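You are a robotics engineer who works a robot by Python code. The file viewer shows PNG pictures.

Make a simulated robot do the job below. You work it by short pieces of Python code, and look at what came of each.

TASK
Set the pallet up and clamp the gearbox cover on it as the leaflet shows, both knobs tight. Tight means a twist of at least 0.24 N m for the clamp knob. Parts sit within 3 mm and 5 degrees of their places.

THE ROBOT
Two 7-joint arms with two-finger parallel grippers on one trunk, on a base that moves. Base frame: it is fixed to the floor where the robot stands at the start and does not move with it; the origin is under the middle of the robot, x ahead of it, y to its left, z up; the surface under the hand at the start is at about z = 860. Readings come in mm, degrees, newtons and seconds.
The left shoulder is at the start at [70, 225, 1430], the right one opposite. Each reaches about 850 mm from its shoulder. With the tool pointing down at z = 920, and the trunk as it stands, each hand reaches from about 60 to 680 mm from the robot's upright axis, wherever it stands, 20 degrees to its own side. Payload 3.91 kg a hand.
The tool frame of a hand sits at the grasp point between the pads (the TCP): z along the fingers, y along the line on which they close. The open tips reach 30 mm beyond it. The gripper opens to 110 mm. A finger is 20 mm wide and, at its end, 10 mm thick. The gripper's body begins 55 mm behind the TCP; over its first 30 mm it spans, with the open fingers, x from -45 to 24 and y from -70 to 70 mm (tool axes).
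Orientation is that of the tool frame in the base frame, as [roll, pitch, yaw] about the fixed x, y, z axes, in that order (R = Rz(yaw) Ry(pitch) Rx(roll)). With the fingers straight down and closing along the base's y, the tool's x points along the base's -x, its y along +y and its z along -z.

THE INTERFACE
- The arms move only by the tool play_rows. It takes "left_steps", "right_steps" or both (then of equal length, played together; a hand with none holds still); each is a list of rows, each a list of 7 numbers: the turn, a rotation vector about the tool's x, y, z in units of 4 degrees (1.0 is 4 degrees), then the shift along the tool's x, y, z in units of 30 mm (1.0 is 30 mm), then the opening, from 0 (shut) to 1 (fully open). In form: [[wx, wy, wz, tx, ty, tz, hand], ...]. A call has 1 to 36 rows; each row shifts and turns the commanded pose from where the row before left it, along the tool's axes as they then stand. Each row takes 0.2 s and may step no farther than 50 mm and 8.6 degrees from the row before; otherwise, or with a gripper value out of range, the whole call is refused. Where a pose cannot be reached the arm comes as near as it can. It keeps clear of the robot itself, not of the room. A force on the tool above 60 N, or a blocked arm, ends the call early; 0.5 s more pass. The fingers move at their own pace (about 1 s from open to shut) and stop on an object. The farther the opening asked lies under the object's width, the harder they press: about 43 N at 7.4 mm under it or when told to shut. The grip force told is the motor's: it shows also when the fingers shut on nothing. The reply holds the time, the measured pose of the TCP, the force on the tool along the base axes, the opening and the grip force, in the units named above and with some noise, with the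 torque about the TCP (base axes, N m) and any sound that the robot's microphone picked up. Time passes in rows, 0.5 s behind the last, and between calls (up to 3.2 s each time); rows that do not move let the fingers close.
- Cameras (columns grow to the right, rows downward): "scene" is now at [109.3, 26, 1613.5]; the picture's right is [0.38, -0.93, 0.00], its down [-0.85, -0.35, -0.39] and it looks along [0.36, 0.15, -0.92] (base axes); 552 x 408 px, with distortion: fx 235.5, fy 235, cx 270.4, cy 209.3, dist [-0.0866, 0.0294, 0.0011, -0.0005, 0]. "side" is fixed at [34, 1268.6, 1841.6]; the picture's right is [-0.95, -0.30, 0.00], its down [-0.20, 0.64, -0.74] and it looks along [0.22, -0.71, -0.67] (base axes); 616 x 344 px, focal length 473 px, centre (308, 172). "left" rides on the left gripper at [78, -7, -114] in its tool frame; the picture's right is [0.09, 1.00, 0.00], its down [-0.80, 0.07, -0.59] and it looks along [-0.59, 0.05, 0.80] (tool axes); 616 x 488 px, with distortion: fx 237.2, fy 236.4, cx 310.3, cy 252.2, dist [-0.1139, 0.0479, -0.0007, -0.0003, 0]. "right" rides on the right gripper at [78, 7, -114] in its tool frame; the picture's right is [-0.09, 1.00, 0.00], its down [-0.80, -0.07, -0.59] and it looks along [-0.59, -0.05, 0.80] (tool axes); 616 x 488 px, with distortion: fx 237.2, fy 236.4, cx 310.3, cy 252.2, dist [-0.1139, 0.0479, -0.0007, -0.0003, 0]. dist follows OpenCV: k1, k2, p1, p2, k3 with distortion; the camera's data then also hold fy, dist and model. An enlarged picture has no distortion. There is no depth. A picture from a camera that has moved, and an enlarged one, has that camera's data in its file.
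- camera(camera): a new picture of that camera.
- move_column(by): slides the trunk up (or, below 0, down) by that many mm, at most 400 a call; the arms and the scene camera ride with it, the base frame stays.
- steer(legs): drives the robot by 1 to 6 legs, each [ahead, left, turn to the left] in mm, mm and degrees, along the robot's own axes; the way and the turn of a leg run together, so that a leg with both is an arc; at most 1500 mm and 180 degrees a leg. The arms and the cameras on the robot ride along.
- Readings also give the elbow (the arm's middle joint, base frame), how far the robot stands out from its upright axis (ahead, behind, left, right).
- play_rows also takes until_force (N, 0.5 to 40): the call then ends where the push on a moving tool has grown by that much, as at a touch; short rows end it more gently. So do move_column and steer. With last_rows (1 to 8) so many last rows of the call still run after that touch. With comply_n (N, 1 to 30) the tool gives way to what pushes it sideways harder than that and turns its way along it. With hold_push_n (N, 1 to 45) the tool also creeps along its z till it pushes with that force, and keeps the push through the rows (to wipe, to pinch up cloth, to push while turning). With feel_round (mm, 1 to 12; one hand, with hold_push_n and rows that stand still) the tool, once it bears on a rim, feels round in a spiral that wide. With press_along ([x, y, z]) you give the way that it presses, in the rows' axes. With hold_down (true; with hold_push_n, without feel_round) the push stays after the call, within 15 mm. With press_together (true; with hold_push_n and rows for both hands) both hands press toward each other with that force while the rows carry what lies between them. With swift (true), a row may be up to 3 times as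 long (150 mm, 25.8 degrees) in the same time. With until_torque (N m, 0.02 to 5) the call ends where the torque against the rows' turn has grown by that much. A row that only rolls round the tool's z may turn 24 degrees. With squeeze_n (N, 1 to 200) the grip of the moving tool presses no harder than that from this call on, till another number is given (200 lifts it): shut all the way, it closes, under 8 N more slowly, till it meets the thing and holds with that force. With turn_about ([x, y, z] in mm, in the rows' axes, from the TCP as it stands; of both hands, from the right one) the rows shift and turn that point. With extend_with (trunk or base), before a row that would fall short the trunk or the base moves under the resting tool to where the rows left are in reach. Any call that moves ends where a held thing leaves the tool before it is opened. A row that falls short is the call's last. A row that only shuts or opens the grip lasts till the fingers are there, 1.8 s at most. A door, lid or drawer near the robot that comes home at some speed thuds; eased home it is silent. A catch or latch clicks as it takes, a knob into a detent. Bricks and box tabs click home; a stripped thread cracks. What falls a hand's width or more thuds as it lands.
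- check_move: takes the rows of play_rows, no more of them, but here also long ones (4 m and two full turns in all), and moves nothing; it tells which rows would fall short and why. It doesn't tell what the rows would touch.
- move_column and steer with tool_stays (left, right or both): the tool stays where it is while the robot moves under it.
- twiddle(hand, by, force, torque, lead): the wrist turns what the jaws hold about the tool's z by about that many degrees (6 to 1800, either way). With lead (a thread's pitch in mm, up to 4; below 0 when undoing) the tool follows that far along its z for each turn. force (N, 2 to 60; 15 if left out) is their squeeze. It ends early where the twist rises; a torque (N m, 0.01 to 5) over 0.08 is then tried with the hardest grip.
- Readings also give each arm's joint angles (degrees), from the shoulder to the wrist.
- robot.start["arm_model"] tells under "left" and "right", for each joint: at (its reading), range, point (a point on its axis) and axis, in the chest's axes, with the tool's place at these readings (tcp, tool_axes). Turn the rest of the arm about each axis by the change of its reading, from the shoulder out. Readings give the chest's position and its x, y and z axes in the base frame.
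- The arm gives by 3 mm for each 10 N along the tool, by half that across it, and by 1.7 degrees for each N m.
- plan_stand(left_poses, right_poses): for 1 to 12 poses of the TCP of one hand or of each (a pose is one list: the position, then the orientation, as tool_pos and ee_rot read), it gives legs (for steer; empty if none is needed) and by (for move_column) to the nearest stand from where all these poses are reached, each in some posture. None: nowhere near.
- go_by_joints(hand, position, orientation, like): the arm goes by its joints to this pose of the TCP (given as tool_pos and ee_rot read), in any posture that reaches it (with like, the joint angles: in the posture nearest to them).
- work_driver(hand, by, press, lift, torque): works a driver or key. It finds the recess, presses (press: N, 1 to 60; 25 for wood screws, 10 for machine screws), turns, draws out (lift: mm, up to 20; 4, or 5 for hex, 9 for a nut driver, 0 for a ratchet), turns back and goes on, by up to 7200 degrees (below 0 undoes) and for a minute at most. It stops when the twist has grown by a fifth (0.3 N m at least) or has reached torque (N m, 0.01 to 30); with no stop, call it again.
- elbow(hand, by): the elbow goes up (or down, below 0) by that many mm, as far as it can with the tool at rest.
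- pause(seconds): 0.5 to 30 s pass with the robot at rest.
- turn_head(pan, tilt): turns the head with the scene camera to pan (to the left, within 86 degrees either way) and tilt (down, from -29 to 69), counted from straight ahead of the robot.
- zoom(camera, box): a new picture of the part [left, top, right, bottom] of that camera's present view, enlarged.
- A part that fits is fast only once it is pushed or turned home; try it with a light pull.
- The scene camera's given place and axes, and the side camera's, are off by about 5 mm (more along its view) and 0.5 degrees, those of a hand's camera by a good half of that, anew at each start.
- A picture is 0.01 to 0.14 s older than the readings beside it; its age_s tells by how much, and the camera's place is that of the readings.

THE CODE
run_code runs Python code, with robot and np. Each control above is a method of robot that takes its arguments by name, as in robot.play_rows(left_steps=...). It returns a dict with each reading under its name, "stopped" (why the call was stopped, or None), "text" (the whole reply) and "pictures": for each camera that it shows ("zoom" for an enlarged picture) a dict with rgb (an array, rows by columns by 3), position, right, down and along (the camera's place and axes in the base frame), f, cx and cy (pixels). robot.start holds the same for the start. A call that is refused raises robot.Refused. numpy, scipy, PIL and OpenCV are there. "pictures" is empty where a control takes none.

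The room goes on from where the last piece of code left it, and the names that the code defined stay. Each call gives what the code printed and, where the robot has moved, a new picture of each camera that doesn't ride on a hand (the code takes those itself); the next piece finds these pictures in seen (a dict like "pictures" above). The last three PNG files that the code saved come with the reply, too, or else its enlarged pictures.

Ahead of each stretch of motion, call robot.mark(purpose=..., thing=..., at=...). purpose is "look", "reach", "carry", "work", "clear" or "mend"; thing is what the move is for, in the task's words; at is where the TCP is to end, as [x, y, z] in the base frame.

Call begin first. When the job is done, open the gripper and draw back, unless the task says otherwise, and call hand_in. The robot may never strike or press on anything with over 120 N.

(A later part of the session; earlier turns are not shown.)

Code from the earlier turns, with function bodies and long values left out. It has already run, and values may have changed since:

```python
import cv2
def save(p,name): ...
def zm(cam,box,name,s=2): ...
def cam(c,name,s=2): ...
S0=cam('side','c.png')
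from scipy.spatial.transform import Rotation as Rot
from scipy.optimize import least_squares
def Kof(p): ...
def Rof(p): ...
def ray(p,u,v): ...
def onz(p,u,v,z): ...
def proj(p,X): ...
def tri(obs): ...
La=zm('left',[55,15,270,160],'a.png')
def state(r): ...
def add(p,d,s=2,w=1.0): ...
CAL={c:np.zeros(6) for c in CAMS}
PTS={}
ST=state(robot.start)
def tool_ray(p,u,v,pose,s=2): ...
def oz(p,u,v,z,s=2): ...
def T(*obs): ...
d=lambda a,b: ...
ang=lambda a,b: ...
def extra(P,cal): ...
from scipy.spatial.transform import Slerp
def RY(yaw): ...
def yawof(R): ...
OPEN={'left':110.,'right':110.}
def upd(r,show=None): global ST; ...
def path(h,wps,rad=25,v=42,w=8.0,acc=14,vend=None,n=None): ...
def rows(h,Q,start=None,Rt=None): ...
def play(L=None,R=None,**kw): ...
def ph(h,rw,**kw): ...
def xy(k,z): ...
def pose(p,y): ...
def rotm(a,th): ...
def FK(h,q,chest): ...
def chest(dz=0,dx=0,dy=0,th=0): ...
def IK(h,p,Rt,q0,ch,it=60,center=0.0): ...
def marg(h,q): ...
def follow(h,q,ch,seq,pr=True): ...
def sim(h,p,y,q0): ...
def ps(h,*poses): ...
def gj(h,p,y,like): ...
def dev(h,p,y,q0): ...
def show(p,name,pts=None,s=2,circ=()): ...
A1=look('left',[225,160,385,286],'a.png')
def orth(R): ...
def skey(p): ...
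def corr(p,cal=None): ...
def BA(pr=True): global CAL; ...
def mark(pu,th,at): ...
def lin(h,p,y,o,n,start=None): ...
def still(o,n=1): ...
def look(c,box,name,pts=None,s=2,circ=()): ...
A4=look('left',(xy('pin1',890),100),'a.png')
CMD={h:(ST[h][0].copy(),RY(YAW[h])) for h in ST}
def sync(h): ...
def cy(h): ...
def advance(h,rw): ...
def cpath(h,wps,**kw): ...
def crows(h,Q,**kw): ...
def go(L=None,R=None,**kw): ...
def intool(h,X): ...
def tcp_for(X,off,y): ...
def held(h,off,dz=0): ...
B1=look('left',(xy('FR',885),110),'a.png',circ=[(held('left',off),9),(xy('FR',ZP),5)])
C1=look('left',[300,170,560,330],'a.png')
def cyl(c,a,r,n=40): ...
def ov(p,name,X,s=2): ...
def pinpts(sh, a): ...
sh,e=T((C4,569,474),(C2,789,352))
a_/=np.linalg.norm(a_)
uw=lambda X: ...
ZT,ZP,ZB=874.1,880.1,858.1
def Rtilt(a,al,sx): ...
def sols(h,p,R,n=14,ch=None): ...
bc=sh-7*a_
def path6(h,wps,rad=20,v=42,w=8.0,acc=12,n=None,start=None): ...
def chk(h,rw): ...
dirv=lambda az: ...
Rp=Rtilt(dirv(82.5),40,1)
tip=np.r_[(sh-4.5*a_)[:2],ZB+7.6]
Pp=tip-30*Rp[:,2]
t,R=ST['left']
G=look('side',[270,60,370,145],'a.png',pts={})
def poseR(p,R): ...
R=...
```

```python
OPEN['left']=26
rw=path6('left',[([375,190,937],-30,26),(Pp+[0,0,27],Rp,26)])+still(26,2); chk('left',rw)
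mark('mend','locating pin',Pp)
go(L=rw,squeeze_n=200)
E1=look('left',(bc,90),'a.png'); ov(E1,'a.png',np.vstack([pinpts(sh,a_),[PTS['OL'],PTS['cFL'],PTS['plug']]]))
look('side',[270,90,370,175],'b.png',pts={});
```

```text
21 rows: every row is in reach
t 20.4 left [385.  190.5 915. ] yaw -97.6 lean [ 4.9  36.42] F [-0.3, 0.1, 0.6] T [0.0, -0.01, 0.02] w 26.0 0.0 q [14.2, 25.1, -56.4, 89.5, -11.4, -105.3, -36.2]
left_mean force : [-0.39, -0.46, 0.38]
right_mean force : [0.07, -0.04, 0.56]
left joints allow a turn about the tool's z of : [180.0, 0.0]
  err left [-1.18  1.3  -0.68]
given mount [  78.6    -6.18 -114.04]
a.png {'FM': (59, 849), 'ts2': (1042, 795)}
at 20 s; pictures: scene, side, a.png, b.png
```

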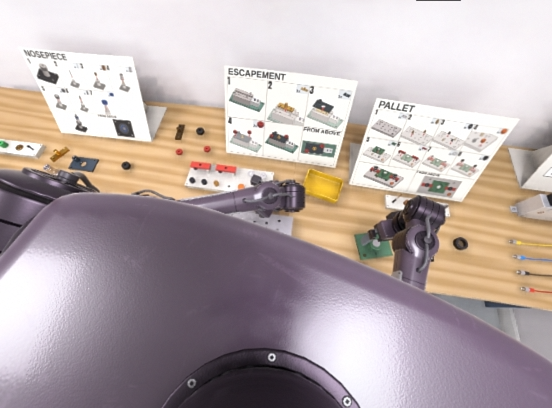

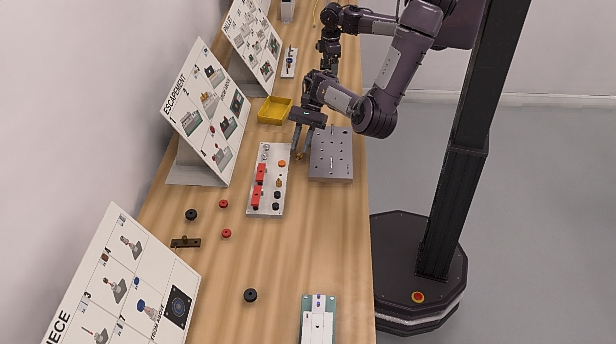

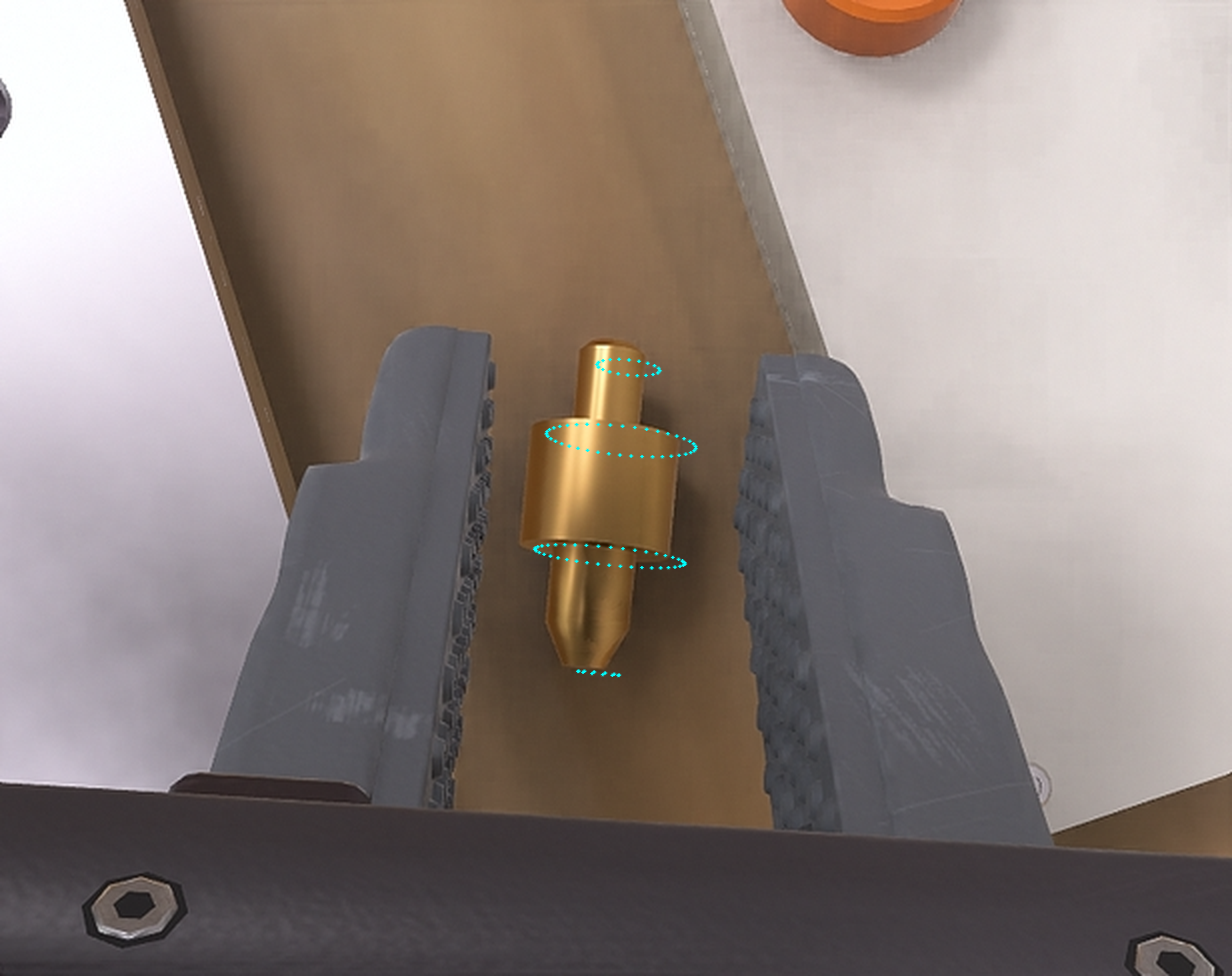

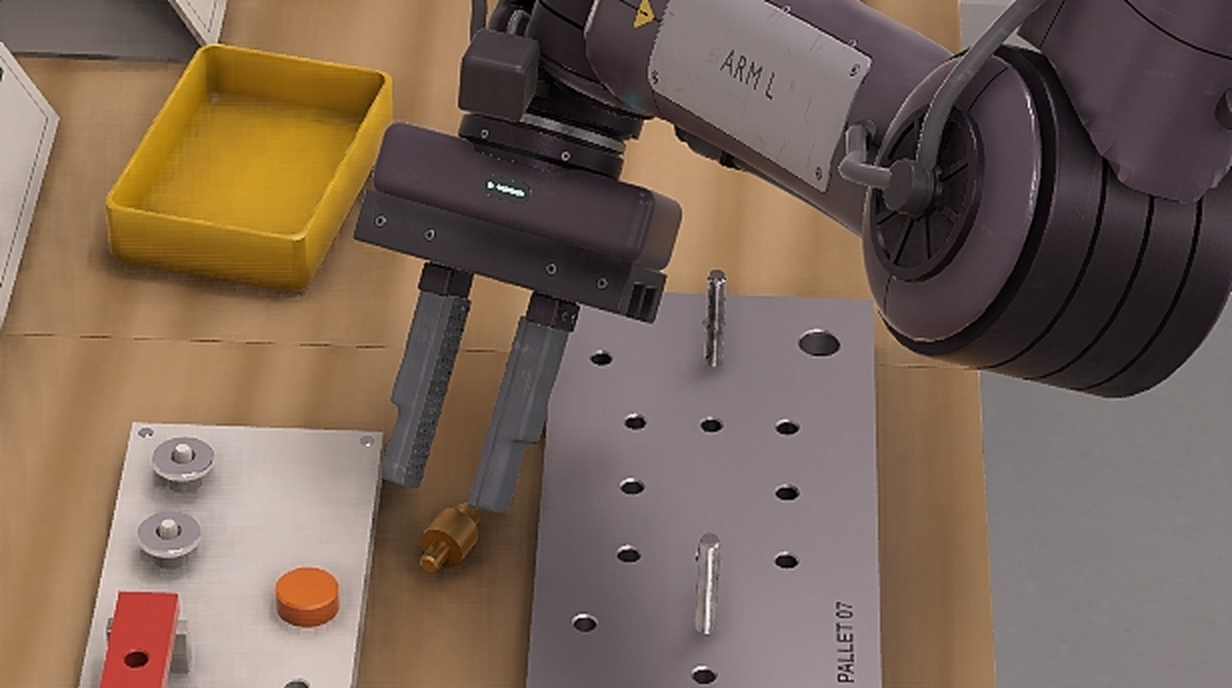

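```python
C5=look('side',[270,145,314,170],'b.png'); ov(C5,'b.png',pinpts(sh,a_))
E2=look('left',[150,60,480,290],'a.png')
s2=oz(E1,604,433,867.1); t2=oz(E1,584,668,867.1); print(s2,t2,ang(t2,s2))
```

```text
b.png {'plug': (337, 485), 'pin1': (289, 632)}
given mount [  78.6    -6.18 -114.04]
a.png {'ML': (101, 744), 'FM': (303, 885), 'FL': (246, 700), 'OL': (261, 497), 'HL': (10, 440), 'cFL': (290, 272), 'plug': (747, 397), 'pin1': (698, 128), 'w1': (1042, 419), 'c1d': (1042, 120), 'c1a': (941, 150), 'w2': (1114, 620), 'ts2': (822, 857), 'ts3': (1181, 735)}
[387.5  213.82 867.1 ] [383.24 185.81 867.1 ] 81.35206771597397
at 20 s; pictures: b.png, a.png
```

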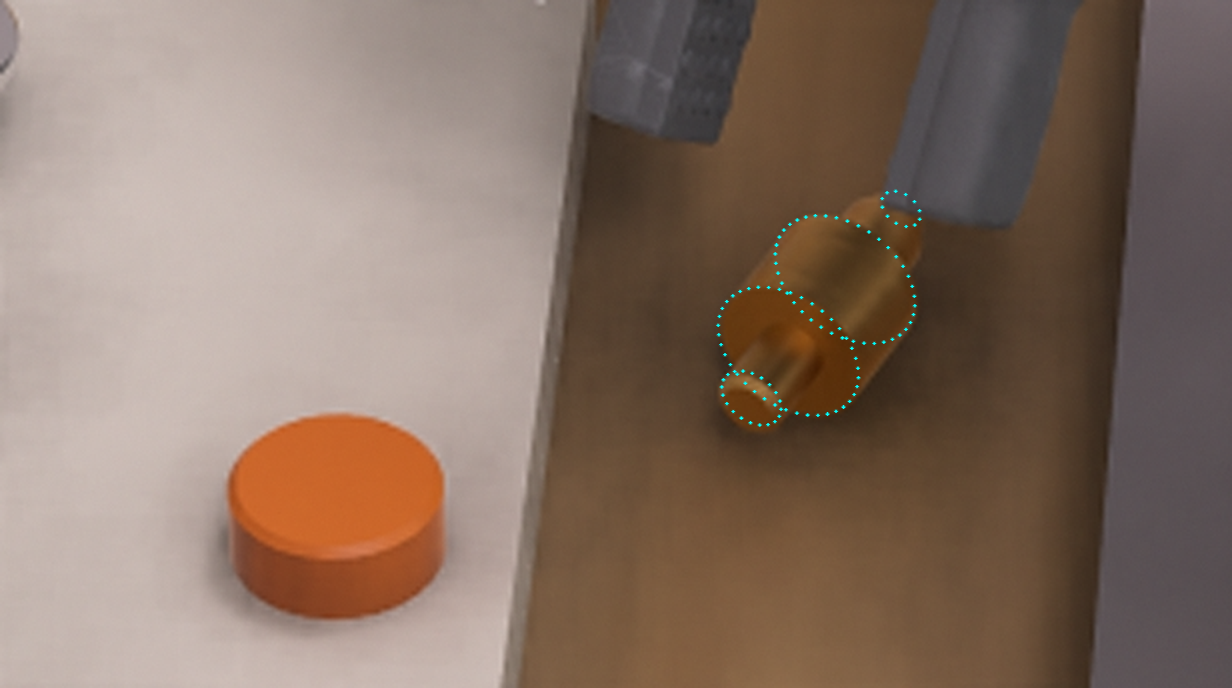

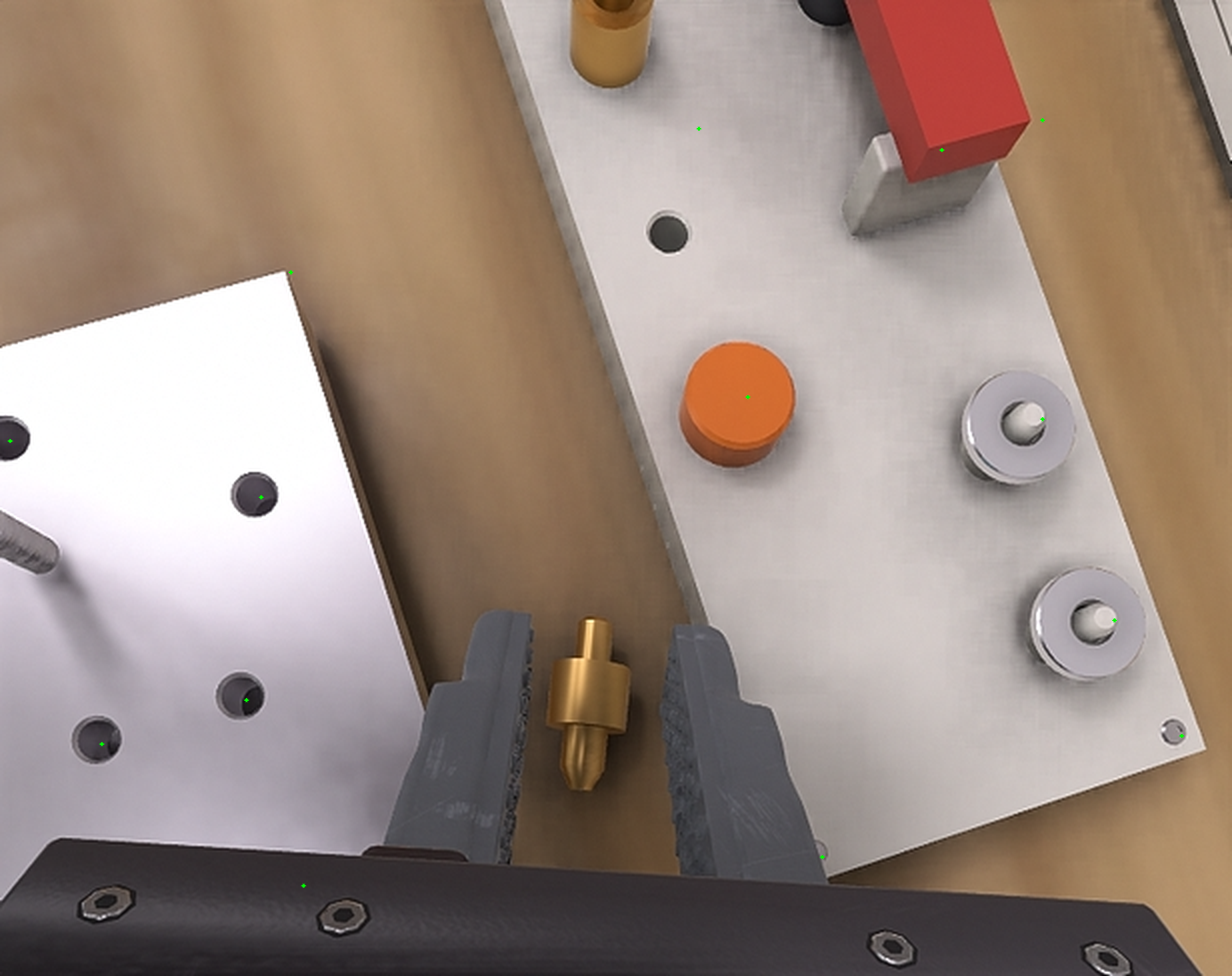

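```python
def fix(*pds,sp=1.0,sr=0.2):
    p0=pds[0][0]; k=skey(p0)
    def f(x):
        cal=dict(CAL); cal[k]=x; res=[x/np.array([sp]*3+[sr]*3)]
        for p,d in pds:
            res.append(((proj(corr(p,cal),[PTS[n] for n in d])*2-.5-np.array(list(d.values())))/1.5).ravel())
        return np.concatenate(res)
    s=least_squares(f,np.zeros(6)); CAL[k]=s.x; print('bias',s.x,'res px',s.fun[6:]*1.5)
    t,R=p0['pose']; return t+s.x[:3],Rot.from_rotvec(np.radians(s.x[3:])).as_matrix()@R
dE=dict(ML=(96,740),FL=(240,696),OL=(255,494),cFL=(286,270),plug=(740,394),w1=(1033,414),w2=(1105,617),ts3=(1173,731),c1d=(1030,121))
tt,RR=fix((E2,dE)); print(tt,np.degrees(Rot.from_matrix(Rp.T@RR).as_rotvec()))
print(oz(E1,604,433,867.1),sh)
```

```text
bias [ 1.17 -1.11  0.63  0.19 -0.12 -0.06] res px [ 0.07 -0.11  0.53 -0.    0.33  0.04 -1.    0.54 -0.07  0.38 -0.24  2.15 -0.25 -1.13 -0.41  0.29  1.49 -1.55]
[386.17 189.39 915.63] [-0.21  0.1  -0.01]
[388.83 212.99 867.1 ] [389.44 212.76 867.11]
at 20 s; pictures: none, as the robot has not moved
```

```python
mark('mend','locating pin',Pp)
rw=path6('left',[(Pp+[-0.3,0,0.3],Rp,26)],v=6,acc=4)+still(26,1)
go(L=rw,until_force=5)
E3=look('left',[150,20,480,280],'a.png')
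E4=look('left',(bc,90),'b.png'); ov(E4,'b.png',pinpts(sh,a_))
```

```text
t 22.1 left [385.4 189.  889.1] yaw -97.5 lean [ 4.83 36.43] F [0.0, 0.3, 1.2] T [0.04, 0.03, -0.01] w 26.0 0.1 q [15.4, 23.8, -58.8, 84.1, -11.1, -101.6, -34.4]
left joints allow a turn about the tool's z of : [190.0, 0.0]
  err left [-0.48 -0.2   0.12]
given mount [  79.     -7.23 -114.23]
a.png {'ML': (15, 814), 'FL': (187, 763), 'OL': (206, 524), 'cFL': (243, 262), 'plug': (779, 409), 'pin1': (725, 78), 'w1': (1127, 434), 'c1d': (1134, 72), 'c1a': (1014, 107), 'w2': (1213, 670), 'ts2': (864, 949)}
given mount [  79.     -7.23 -114.23]
b.png {'ts2': (1115, 843)}
at 22 s; pictures: scene, side, a.png, b.png
```

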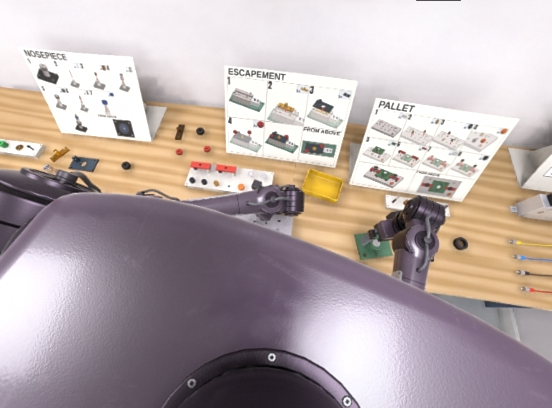

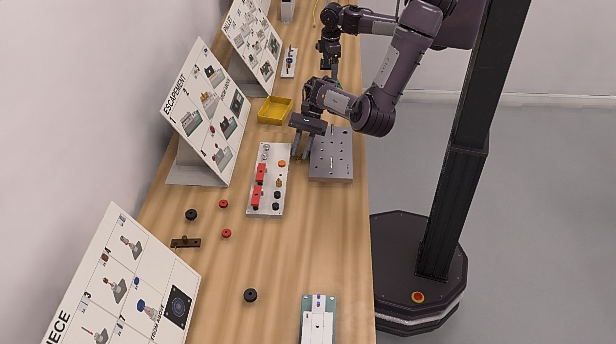

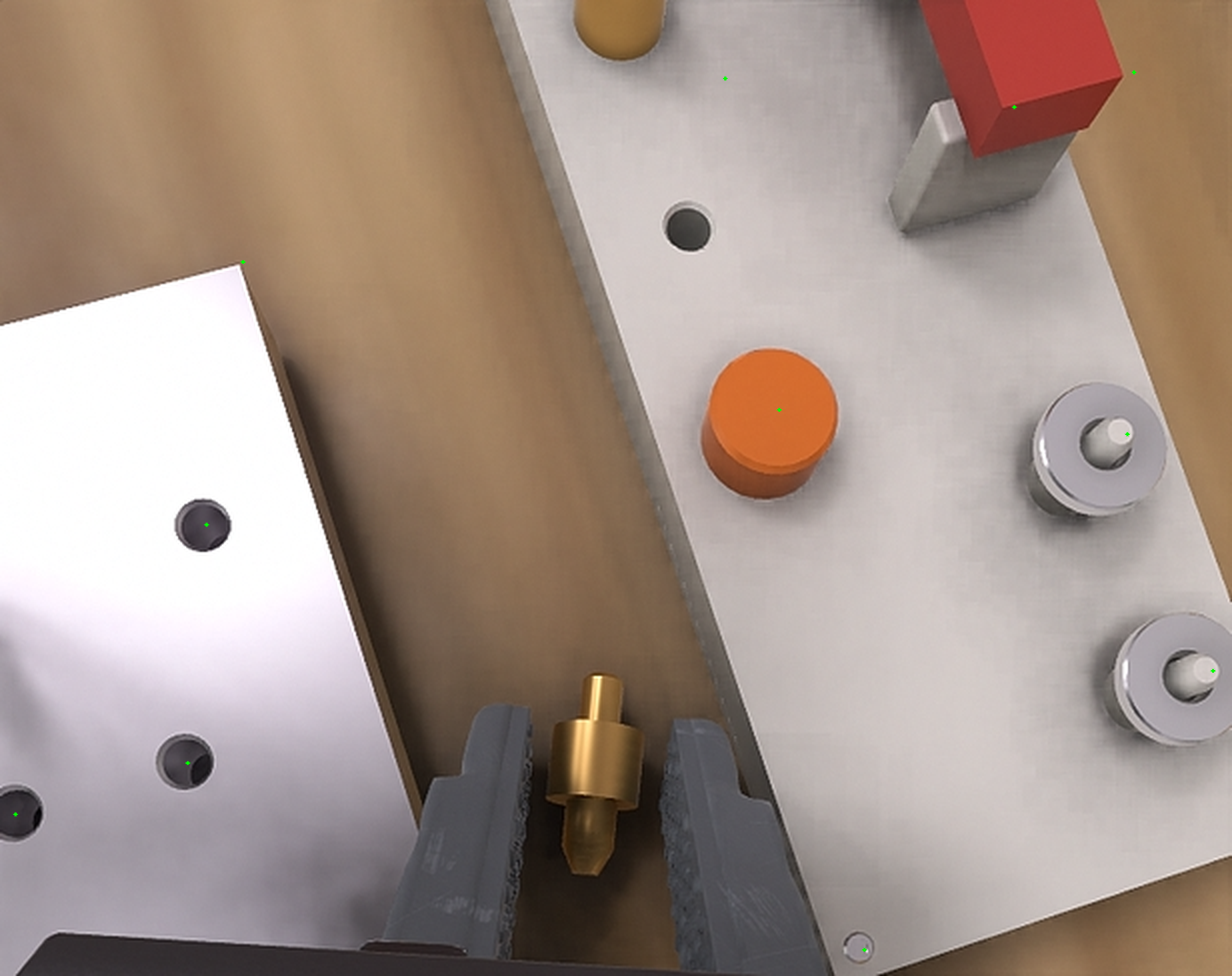

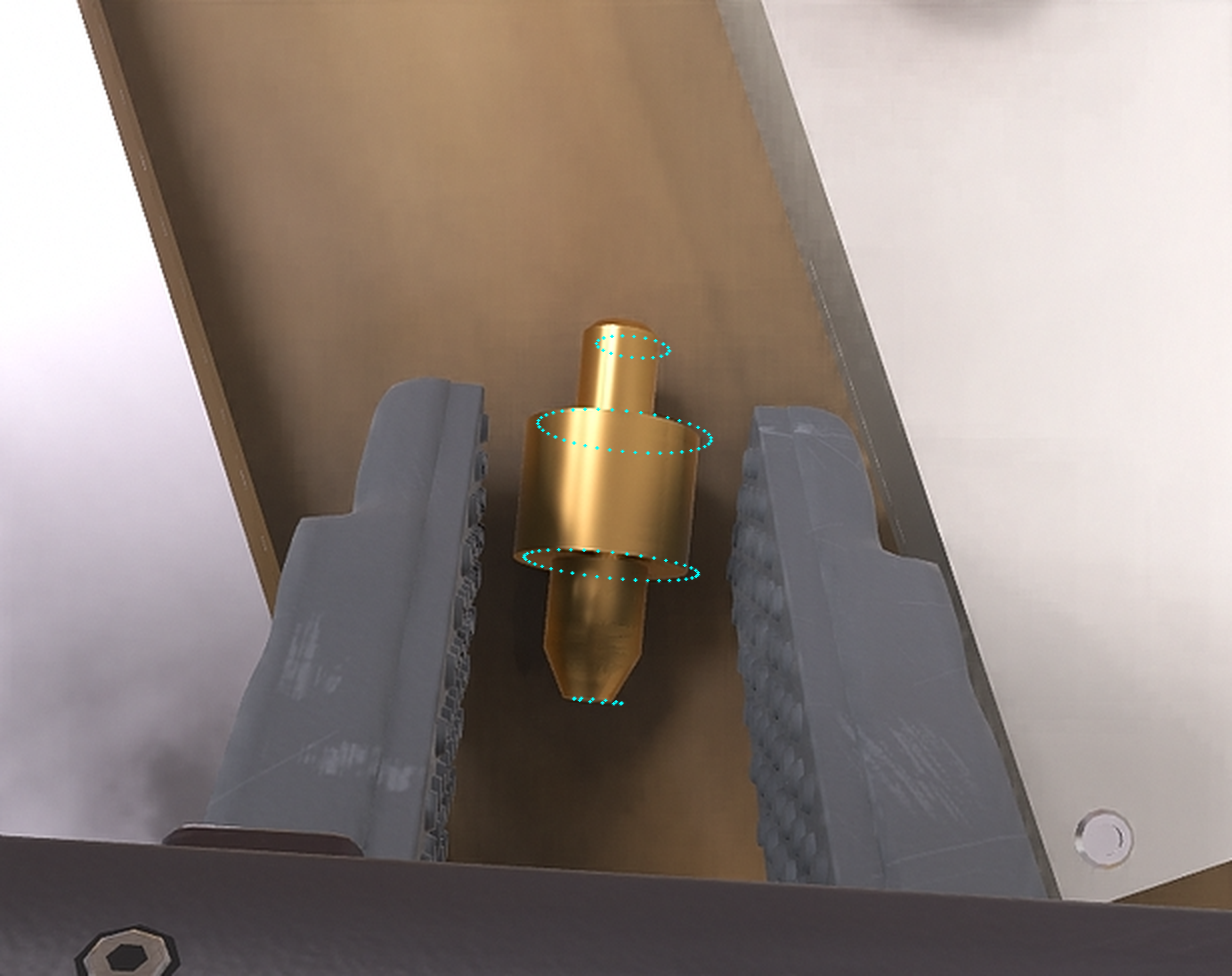

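```python
add(E2,dE); dE3=dict(ML=(14,813),FL=(185,762),OL=(203,524),cFL=(240,263),plug=(773,408),w1=(1118,431),w2=(1203,668),ts2=(858,947),c1d=(1122,75)); add(E3,dE3)
go(L=still(0))
E5=look('left',(bc,90),'b.png'); ov(E5,'b.png',pinpts(sh,a_))
C6=look('side',[280,145,320,168],'a.png'); ov(C6,'a.png',pinpts(sh,a_))
```

```text
t 22.9 left [386.1 187.5 890. ] yaw -97.5 lean [ 4.8  36.44] F [0.5, 0.3, 1.1] T [0.02, -0.05, 0.01] w 16.2 42.8 q [15.4, 23.7, -58.9, 84.0, -11.1, -101.7, -34.4]
left_mean force : [-0.33, 0.13, 2.29]
right_mean force : [-0.06, -0.25, 0.23]
left joints allow a turn about the tool's z of : [190.0, 0.0]
  err left [ 0.22 -1.7   1.02]
given mount [  78.28   -7.1  -112.22]
b.png {'ts2': (1111, 842)}
a.png {'OL': (1096, 658), 'plug': (74, 528), 'pin1': (21, 687)}
at 23 s; pictures: scene, side, b.png, a.png
```

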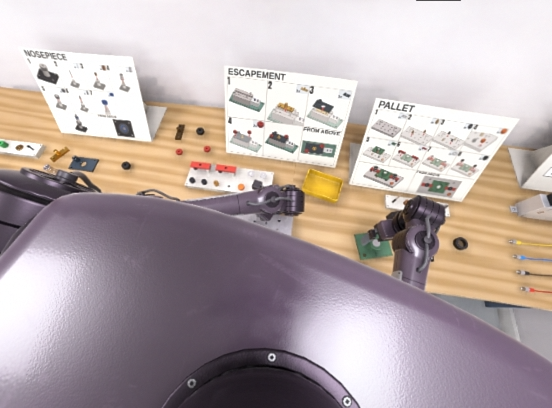

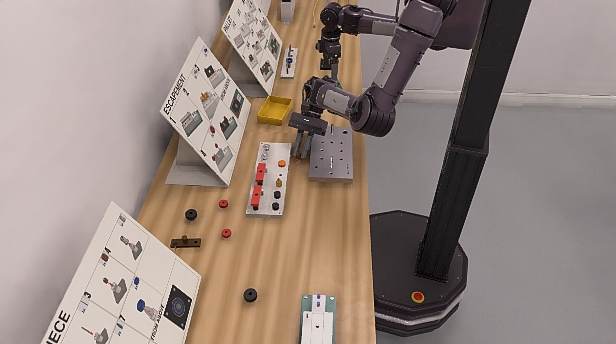

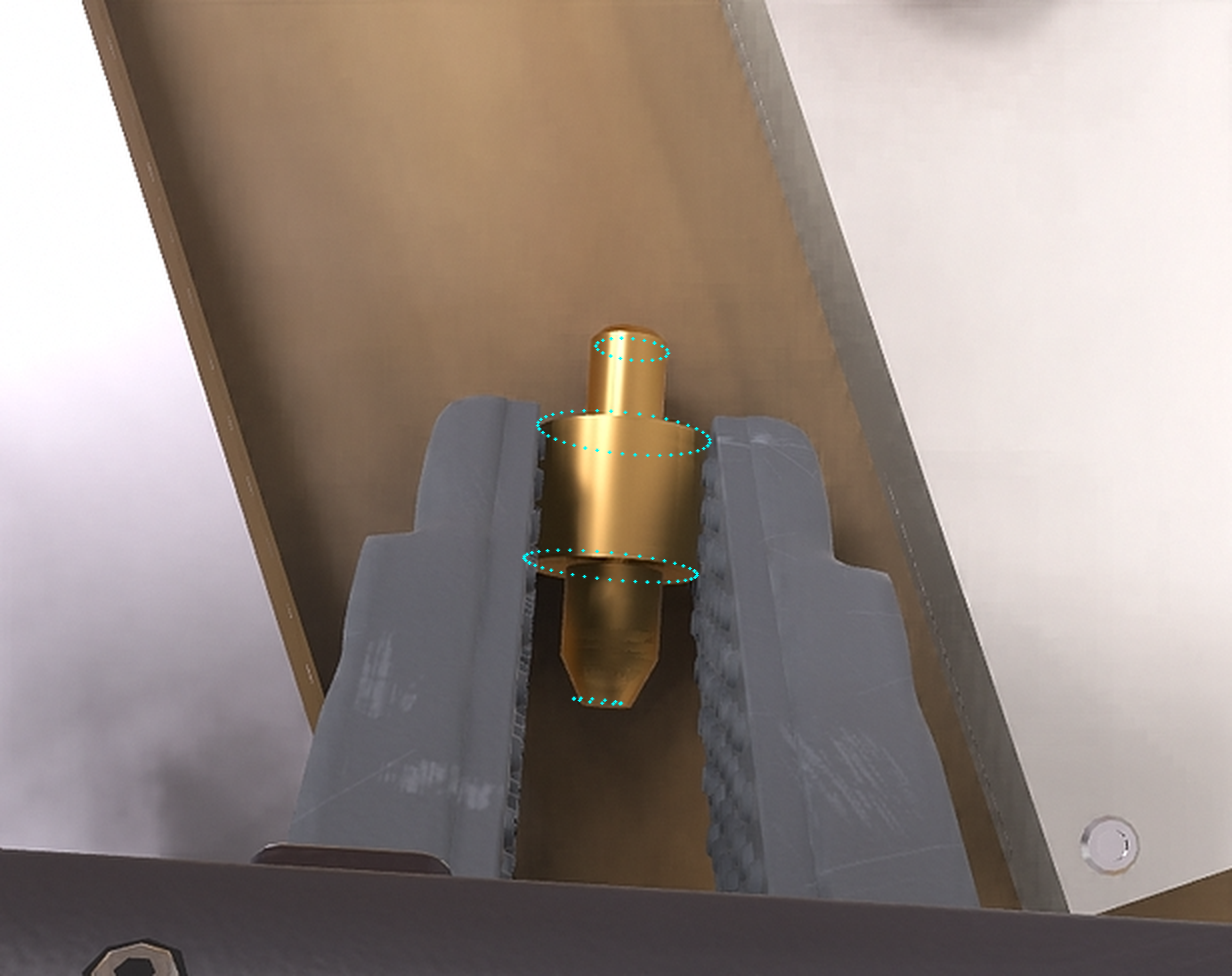

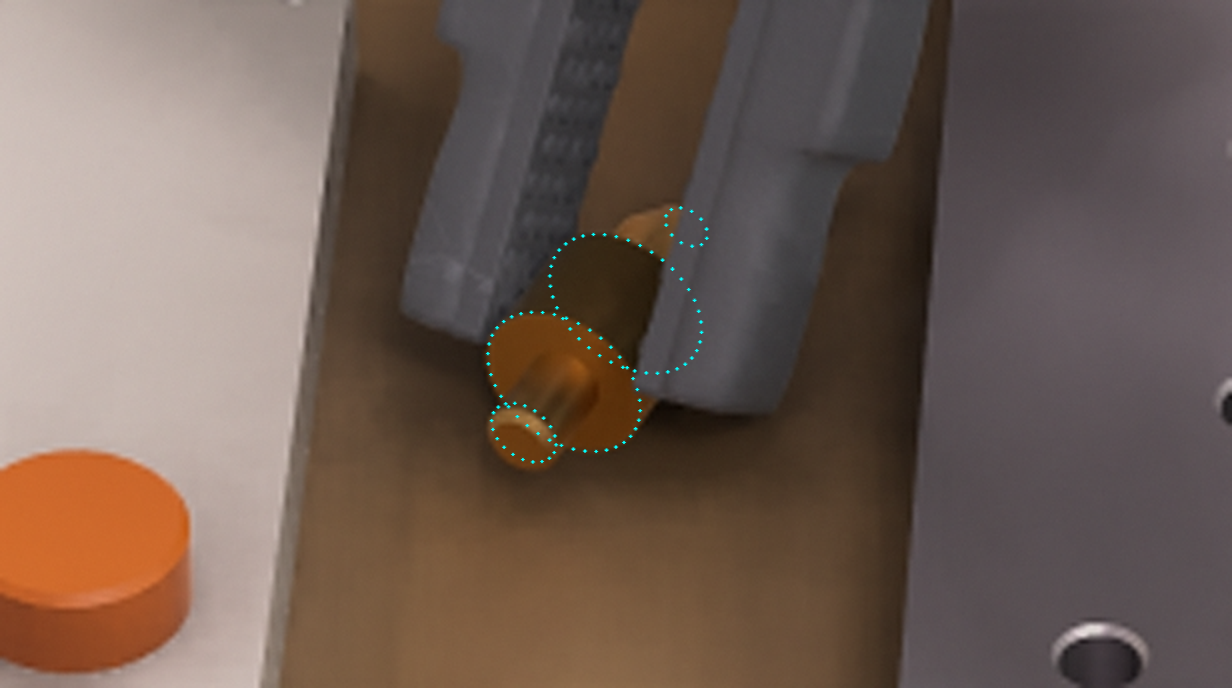

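```python
for p,u,v in ((E4,1104,839),(E5,1110,846)):
    print(p['position'],np.round(p['along'],4).tolist(),np.round([((u+.5)/2-p['cx'])/p['f']*165,((v+.5)/2-p['cy'])/p['f']*165],2), onz(p,(u+.5)/2,(v+.5)/2,874), oz(p,u,v,874))
print(PTS['ts2'])
for i in range(3):
    r=robot.camera(camera='left'); print([k for k in r],r['pictures']['left']['position'])
print(fix((E3,dE3),(E4,dict(ts2=(1104,839))))[0])
E6=look('left',[150,20,480,280],'a.png')
print(np.abs(E6['rgb'].astype(float)-E3['rgb'])[:300].mean(), cv2.phaseCorrelate(E6['rgb'][:300].mean(2),E3['rgb'][:300].mean(2)))
for p in (La,A1,A4,B1,C1,E2,E3):
    q=corr(p); R=Rof(q); print(R.T@(p['position']-q['position']),p['position']-q['position'],np.degrees(Rot.from_matrix(R.T@orth(Rof(p))).as_rotvec()))
```

```text
[ 376.4  177.4 1027.4] [0.0604, 0.0535, -0.9968] [51.95 15.  ] [433.88 168.54 874.  ] [433.85 167.9  874.  ]
[ 377.5  176.6 1026.3] [0.06, 0.0542, -0.9967] [51.84 14.32] [434.46 168.6  874.  ] [434.78 166.98 874.  ]
[435.03 167.36 873.72]
['stopped', 'text', 'taken', 'pictures'] [ 377.5  176.6 1026.3]
['stopped', 'text', 'taken', 'pictures'] [ 377.5  176.6 1026.3]
['stopped', 'text', 'taken', 'pictures'] [ 377.5  176.6 1026.3]
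bias [ 0.76 -0.54  0.83  0.09 -0.02 -0.1 ] res px [-0.63 -0.29 -0.36 -0.54  0.14  0.52 -0.87  0.64 -0.69  1.58  0.08  2.2   0.69  0.03  0.3  -0.73  1.19 -0.79  0.23 -1.31]
[386.16 188.46 889.93]
given mount [  78.28   -7.1  -112.22]
a.png {'ML': (15, 807), 'FM': (252, 973), 'FL': (185, 756), 'OL': (204, 519), 'cFL': (240, 258), 'plug': (773, 404), 'pin1': (718, 75), 'w1': (1119, 428), 'c1d': (1125, 68), 'c1a': (1006, 103), 'w2': (1204, 663), 'ts2': (858, 941)}
2.602151875901876 ((0.7957918670846311, 1.4699790988224493), 0.9738270814567158)
[1.52 0.27 1.84] [ 1.17  1.62 -1.33] [-0.    0.12 -0.22]
[-0.11  0.66  2.04] [ 1.68  0.46 -1.25] [-0.04  0.08 -0.11]
[0.78 0.23 0.35] [ 0.12  0.86 -0.14] [-0.12  0.04 -0.08]
[ 0.4  -0.42  2.2 ] [ 0.79  0.7  -2.01] [-0.05  0.11 -0.18]
[ 0.56 -0.68  1.75] [ 0.29  0.7  -1.81] [-0.05  0.08 -0.19]
[-0.19 -1.99  0.95] [ 0.    2.05 -0.84] [-0.28 -0.09 -0.32]
[-0.99 -1.46  0.72] [-0.85  1.56 -0.68] [-0.2   0.01 -0.26]
at 23 s; pictures: a.png
```

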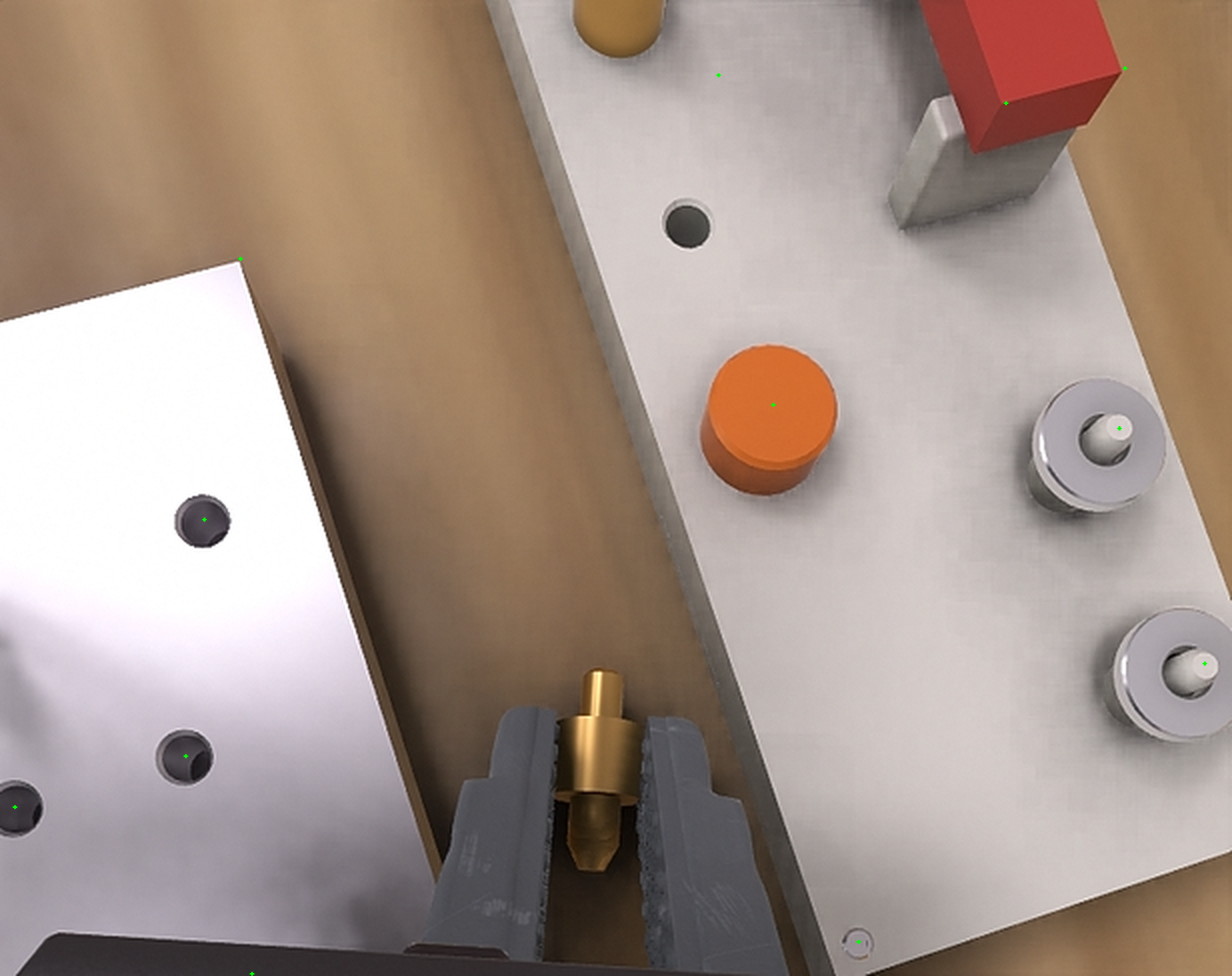

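```python
tt,RR=fix((E6,{k:(u-1,v-4) for k,(u,v) in dE3.items()}),(E5,dict(ts2=(1110,846))))
shT=RR.T@(oz(E5,626,437,867.1)-tt); aT=RR.T@dirv(82.5); print(shT,aT)
shT[1]=0; aT[1]=0; aT/=np.linalg.norm(aT)
def toolpts(p,X): 
    t,R=p['pose']; s=CAL.get(skey(p))
    if s is not None: t=t+s[:3]; R=Rot.from_rotvec(np.radians(s[3:])).as_matrix()@R
    return X@R.T+t
def pinpts(sh,a): return np.vstack([cyl(sh,a,9),cyl(sh-14*a,a,9),cyl(sh+10*a,a,3.9,20),cyl(sh-28*a,a,2.5,12)])
Rq=Rtilt(dirv(-38),50,-1); print(Rq@aT)
Pq=xy('FR',ZP+16)-Rq@shT; print(Pq)
mark('mend','locating pin',Pq)
go(L=path6('left',[(CMD['left'][0]+[0,0,12],Rp,0)],v=6,acc=4))
E7=look('left',(toolpts(dict(E6,pose=ST['left']),shT),90),'b.png'); ov(E7,'b.png',toolpts(E7,pinpts(shT,aT)))
```

```text
bias [ 0.19  0.25 -0.11  0.09 -0.08 -0.06] res px [-0.58 -0.34 -0.32 -0.53  0.22  0.64 -0.76  0.91 -0.62  1.76  0.17  2.23  0.83  0.    0.45 -0.42  1.15 -1.04 -0.3  -1.77]
[ 4.64  0.31 33.64] [ 0.77 -0.    0.64]
[ 0. -0. -1.]
[316.87 144.82 921.28]
t 23.9 left [385.4 189.5 899.9] yaw -97.5 lean [ 4.79 36.36] F [0.1, 1.0, -0.2] T [-0.02, 0.04, 0.02] w 16.2 42.6 q [14.8, 24.4, -57.7, 86.6, -11.4, -103.3, -35.1]
left joints allow a turn about the tool's z of : [180.0, 0.0]
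  err left [-0.48  0.3  -1.08]
given mount [  78.31   -7.11 -113.73]
b.png {'ts2': (1074, 921)}
at 24 s; pictures: scene, side, b.png
```

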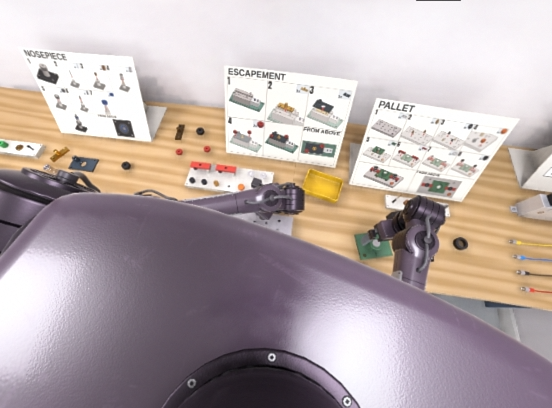

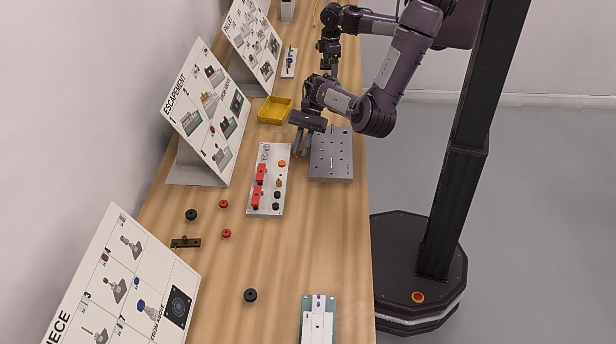

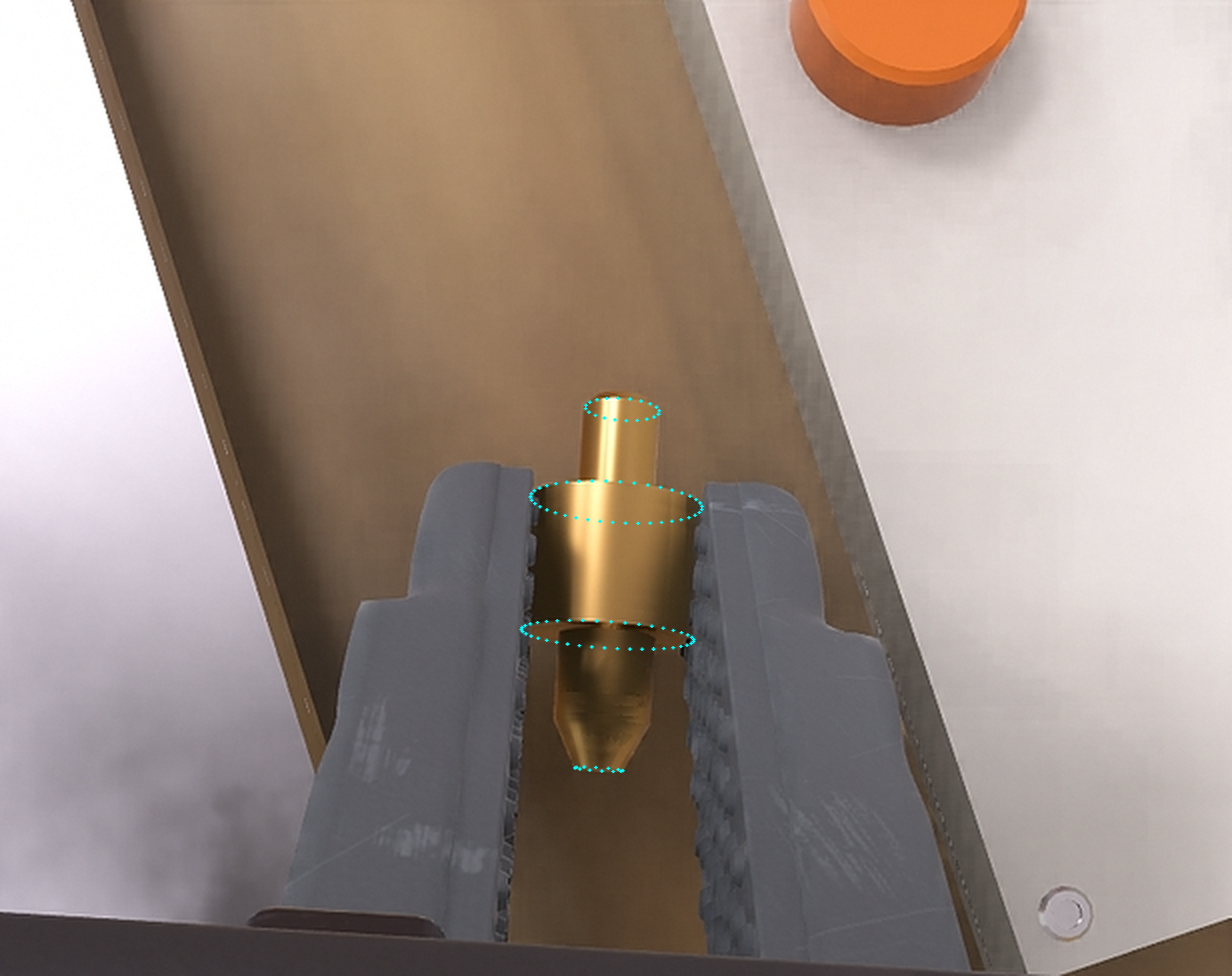

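```python
def clearance(h,rw,obst):
    t,R=CMD[h]; m=[1e9,1e9,1e9]
    def dbox(P,lo,hi): return np.linalg.norm(np.maximum(np.maximum(np.array(lo)-P,P-np.array(hi)),0),axis=1).min()
    for r_ in rw:
        for k in range(2):
            t=t+R@(np.array(r_[3:6])*15); R=R@Rot.from_rotvec(np.radians(np.array(r_[:3])*2)).as_matrix(); P=(obst-t)@R; w=max(r_[6]*55,12)
            m=np.minimum(m,[dbox(P,[-45,-70,-130],[24,70,-55]),dbox(P,[24,-28,-150],[105,28,-100]),dbox(P,[-10,-w-15,-55],[10,w+15,30])])
    return m
STUDS=np.array([xy(k,z) for k in('SL','SR') for z in (885,895,905,915,924)])
p0=CMD['left'][0]
rw=path6('left',[(np.r_[p0[:2],932],Rp,0),(Pq+[0,0,16],Rq,0),(Pq,Rq,0)],rad=[10,8],w=7)+still(0,2); chk('left',rw); print(clearance('left',rw,STUDS))
```

```text
22 rows: left hand would fall short: row 14 (row 14: the arm would meet the robot's body; short by 5.0 mm and 7.0 degrees; another posture of the arm reaches the last pose; with extend_with the robot looks for a place from which the rows are in reach)
[28.92 36.2  21.99]
at 24 s; pictures: scene, side
```

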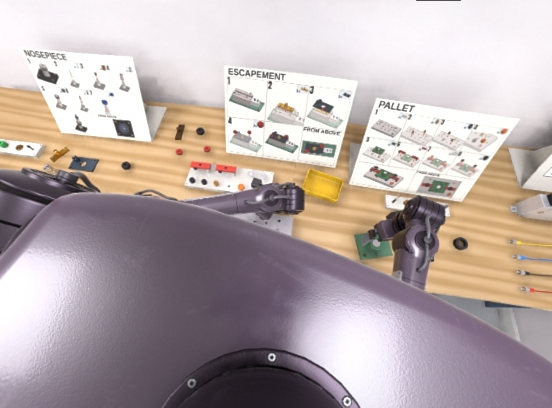

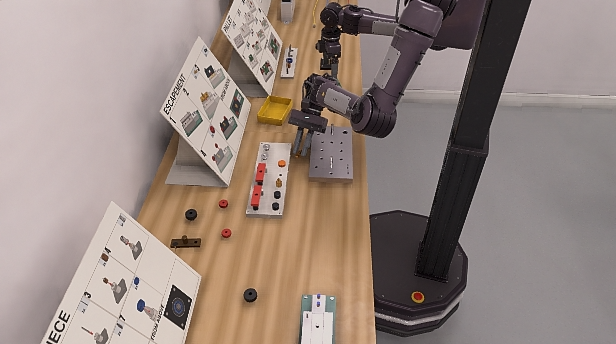

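```python
for az in (-30,-22,-14,-5):
    Rq=Rtilt(dirv(az),50,-1); Pq=xy('FR',ZP+16)-Rq@shT
    rw=path6('left',[(np.r_[p0[:2],932],Rp,0),(Pq+[0,0,16],Rq,0),(Pq-[0,0,14],Rq,0)],rad=[10,8],w=7)+still(0,2); print(az,end=' '); chk('left',rw); print(clearance('left',rw,STUDS))
```

```text
-30 23 rows: every row is in reach
[16.83 45.39 22.31]
-22 23 rows: every row is in reach
[14.07 61.4  22.55]
-14 24 rows: every row is in reach
[22.33 73.4  21.83]
-5 25 rows: every row is in reach
[28.9  82.54 19.87]
at 24 s; pictures: scene, side
```

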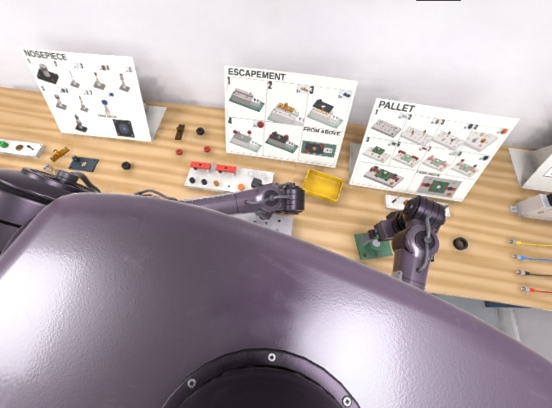

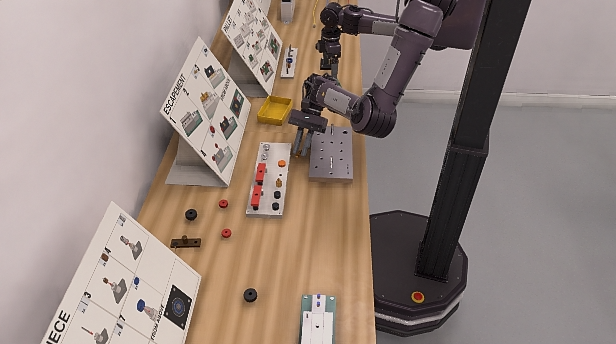

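```python
Rq=Rtilt(dirv(-14),50,-1); Pq=xy('FR',ZP+15)-Rq@shT
rw=path6('left',[(np.r_[p0[:2],932],Rp,0),(Pq+[0,0,17],Rq,0),(Pq,Rq,0)],rad=[10,8],w=7)+still(0,2); chk('left',rw)
mark('mend','locating pin',Pq)
go(L=rw)
F1=look('left',(xy('FR',885),150),'a.png')
F2=look('left',(xy('FR',890),50),'b.png'); ov(F2,'b.png',np.vstack([toolpts(F2,pinpts(shT,aT)),cyl(xy('FR',ZP),np.array([0,0,1.]),5)]))
u,v=proj(corr(S0),xy('FR',895))[0]; F3=look('side',[int(u-25),int(v-14),int(u+25),int(v+14)],'c.png'); ov(F3,'c.png',np.vstack([toolpts(F2,pinpts(shT,aT)),cyl(xy('FR',ZP),np.array([0,0,1.]),5)]))
```

```text
24 rows: every row is in reach
t 28.8 left [310.4 137.6 918.9] yaw -14.0 lean [ 42.71 -10.65] F [0.0, 0.6, -0.4] T [0.01, 0.02, -0.02] w 16.2 43.1 q [-41.1, 24.1, -26.9, 111.8, 17.9, -16.1, 8.0]
left_mean force : [0.01, -0.37, -0.95]
right_mean force : [-0.14, 0.05, 0.19]
left joints allow a turn about the tool's z of : [210.0, -130.0]
  err left [-2.32  1.3  -1.38]
given mount [  75.27   -7.17 -111.9 ]
a.png {'PH': (29, 343), 'NR': (415, 329), 'NM': (724, 273), 'NL': (1168, 193), 'MR': (537, 418), 'ML': (1135, 347), 'FR': (619, 479), 'FM': (839, 461), 'FL': (1116, 438), 'OR': (481, 514), 'SR': (313, 694), 'cFR': (378, 546), 'plug': (1218, 607), 'w1': (1092, 662), 'w2': (943, 661), 'ts2': (812, 570), 'ts3': (866, 621)}
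given mount [  75.27   -7.17 -111.9 ]
b.png {'MR': (373, 149), 'FR': (630, 337), 'OR': (199, 447), 'ts2': (1229, 620)}
c.png {'PH': (1185, 205), 'NR': (1085, 462), 'NM': (1084, 660), 'MR': (855, 453), 'FR': (625, 444), 'FM': (615, 641), 'OR': (522, 249), 'cFR': (386, 37)}
at 29 s; pictures: scene, side, a.png, b.png, c.png
```

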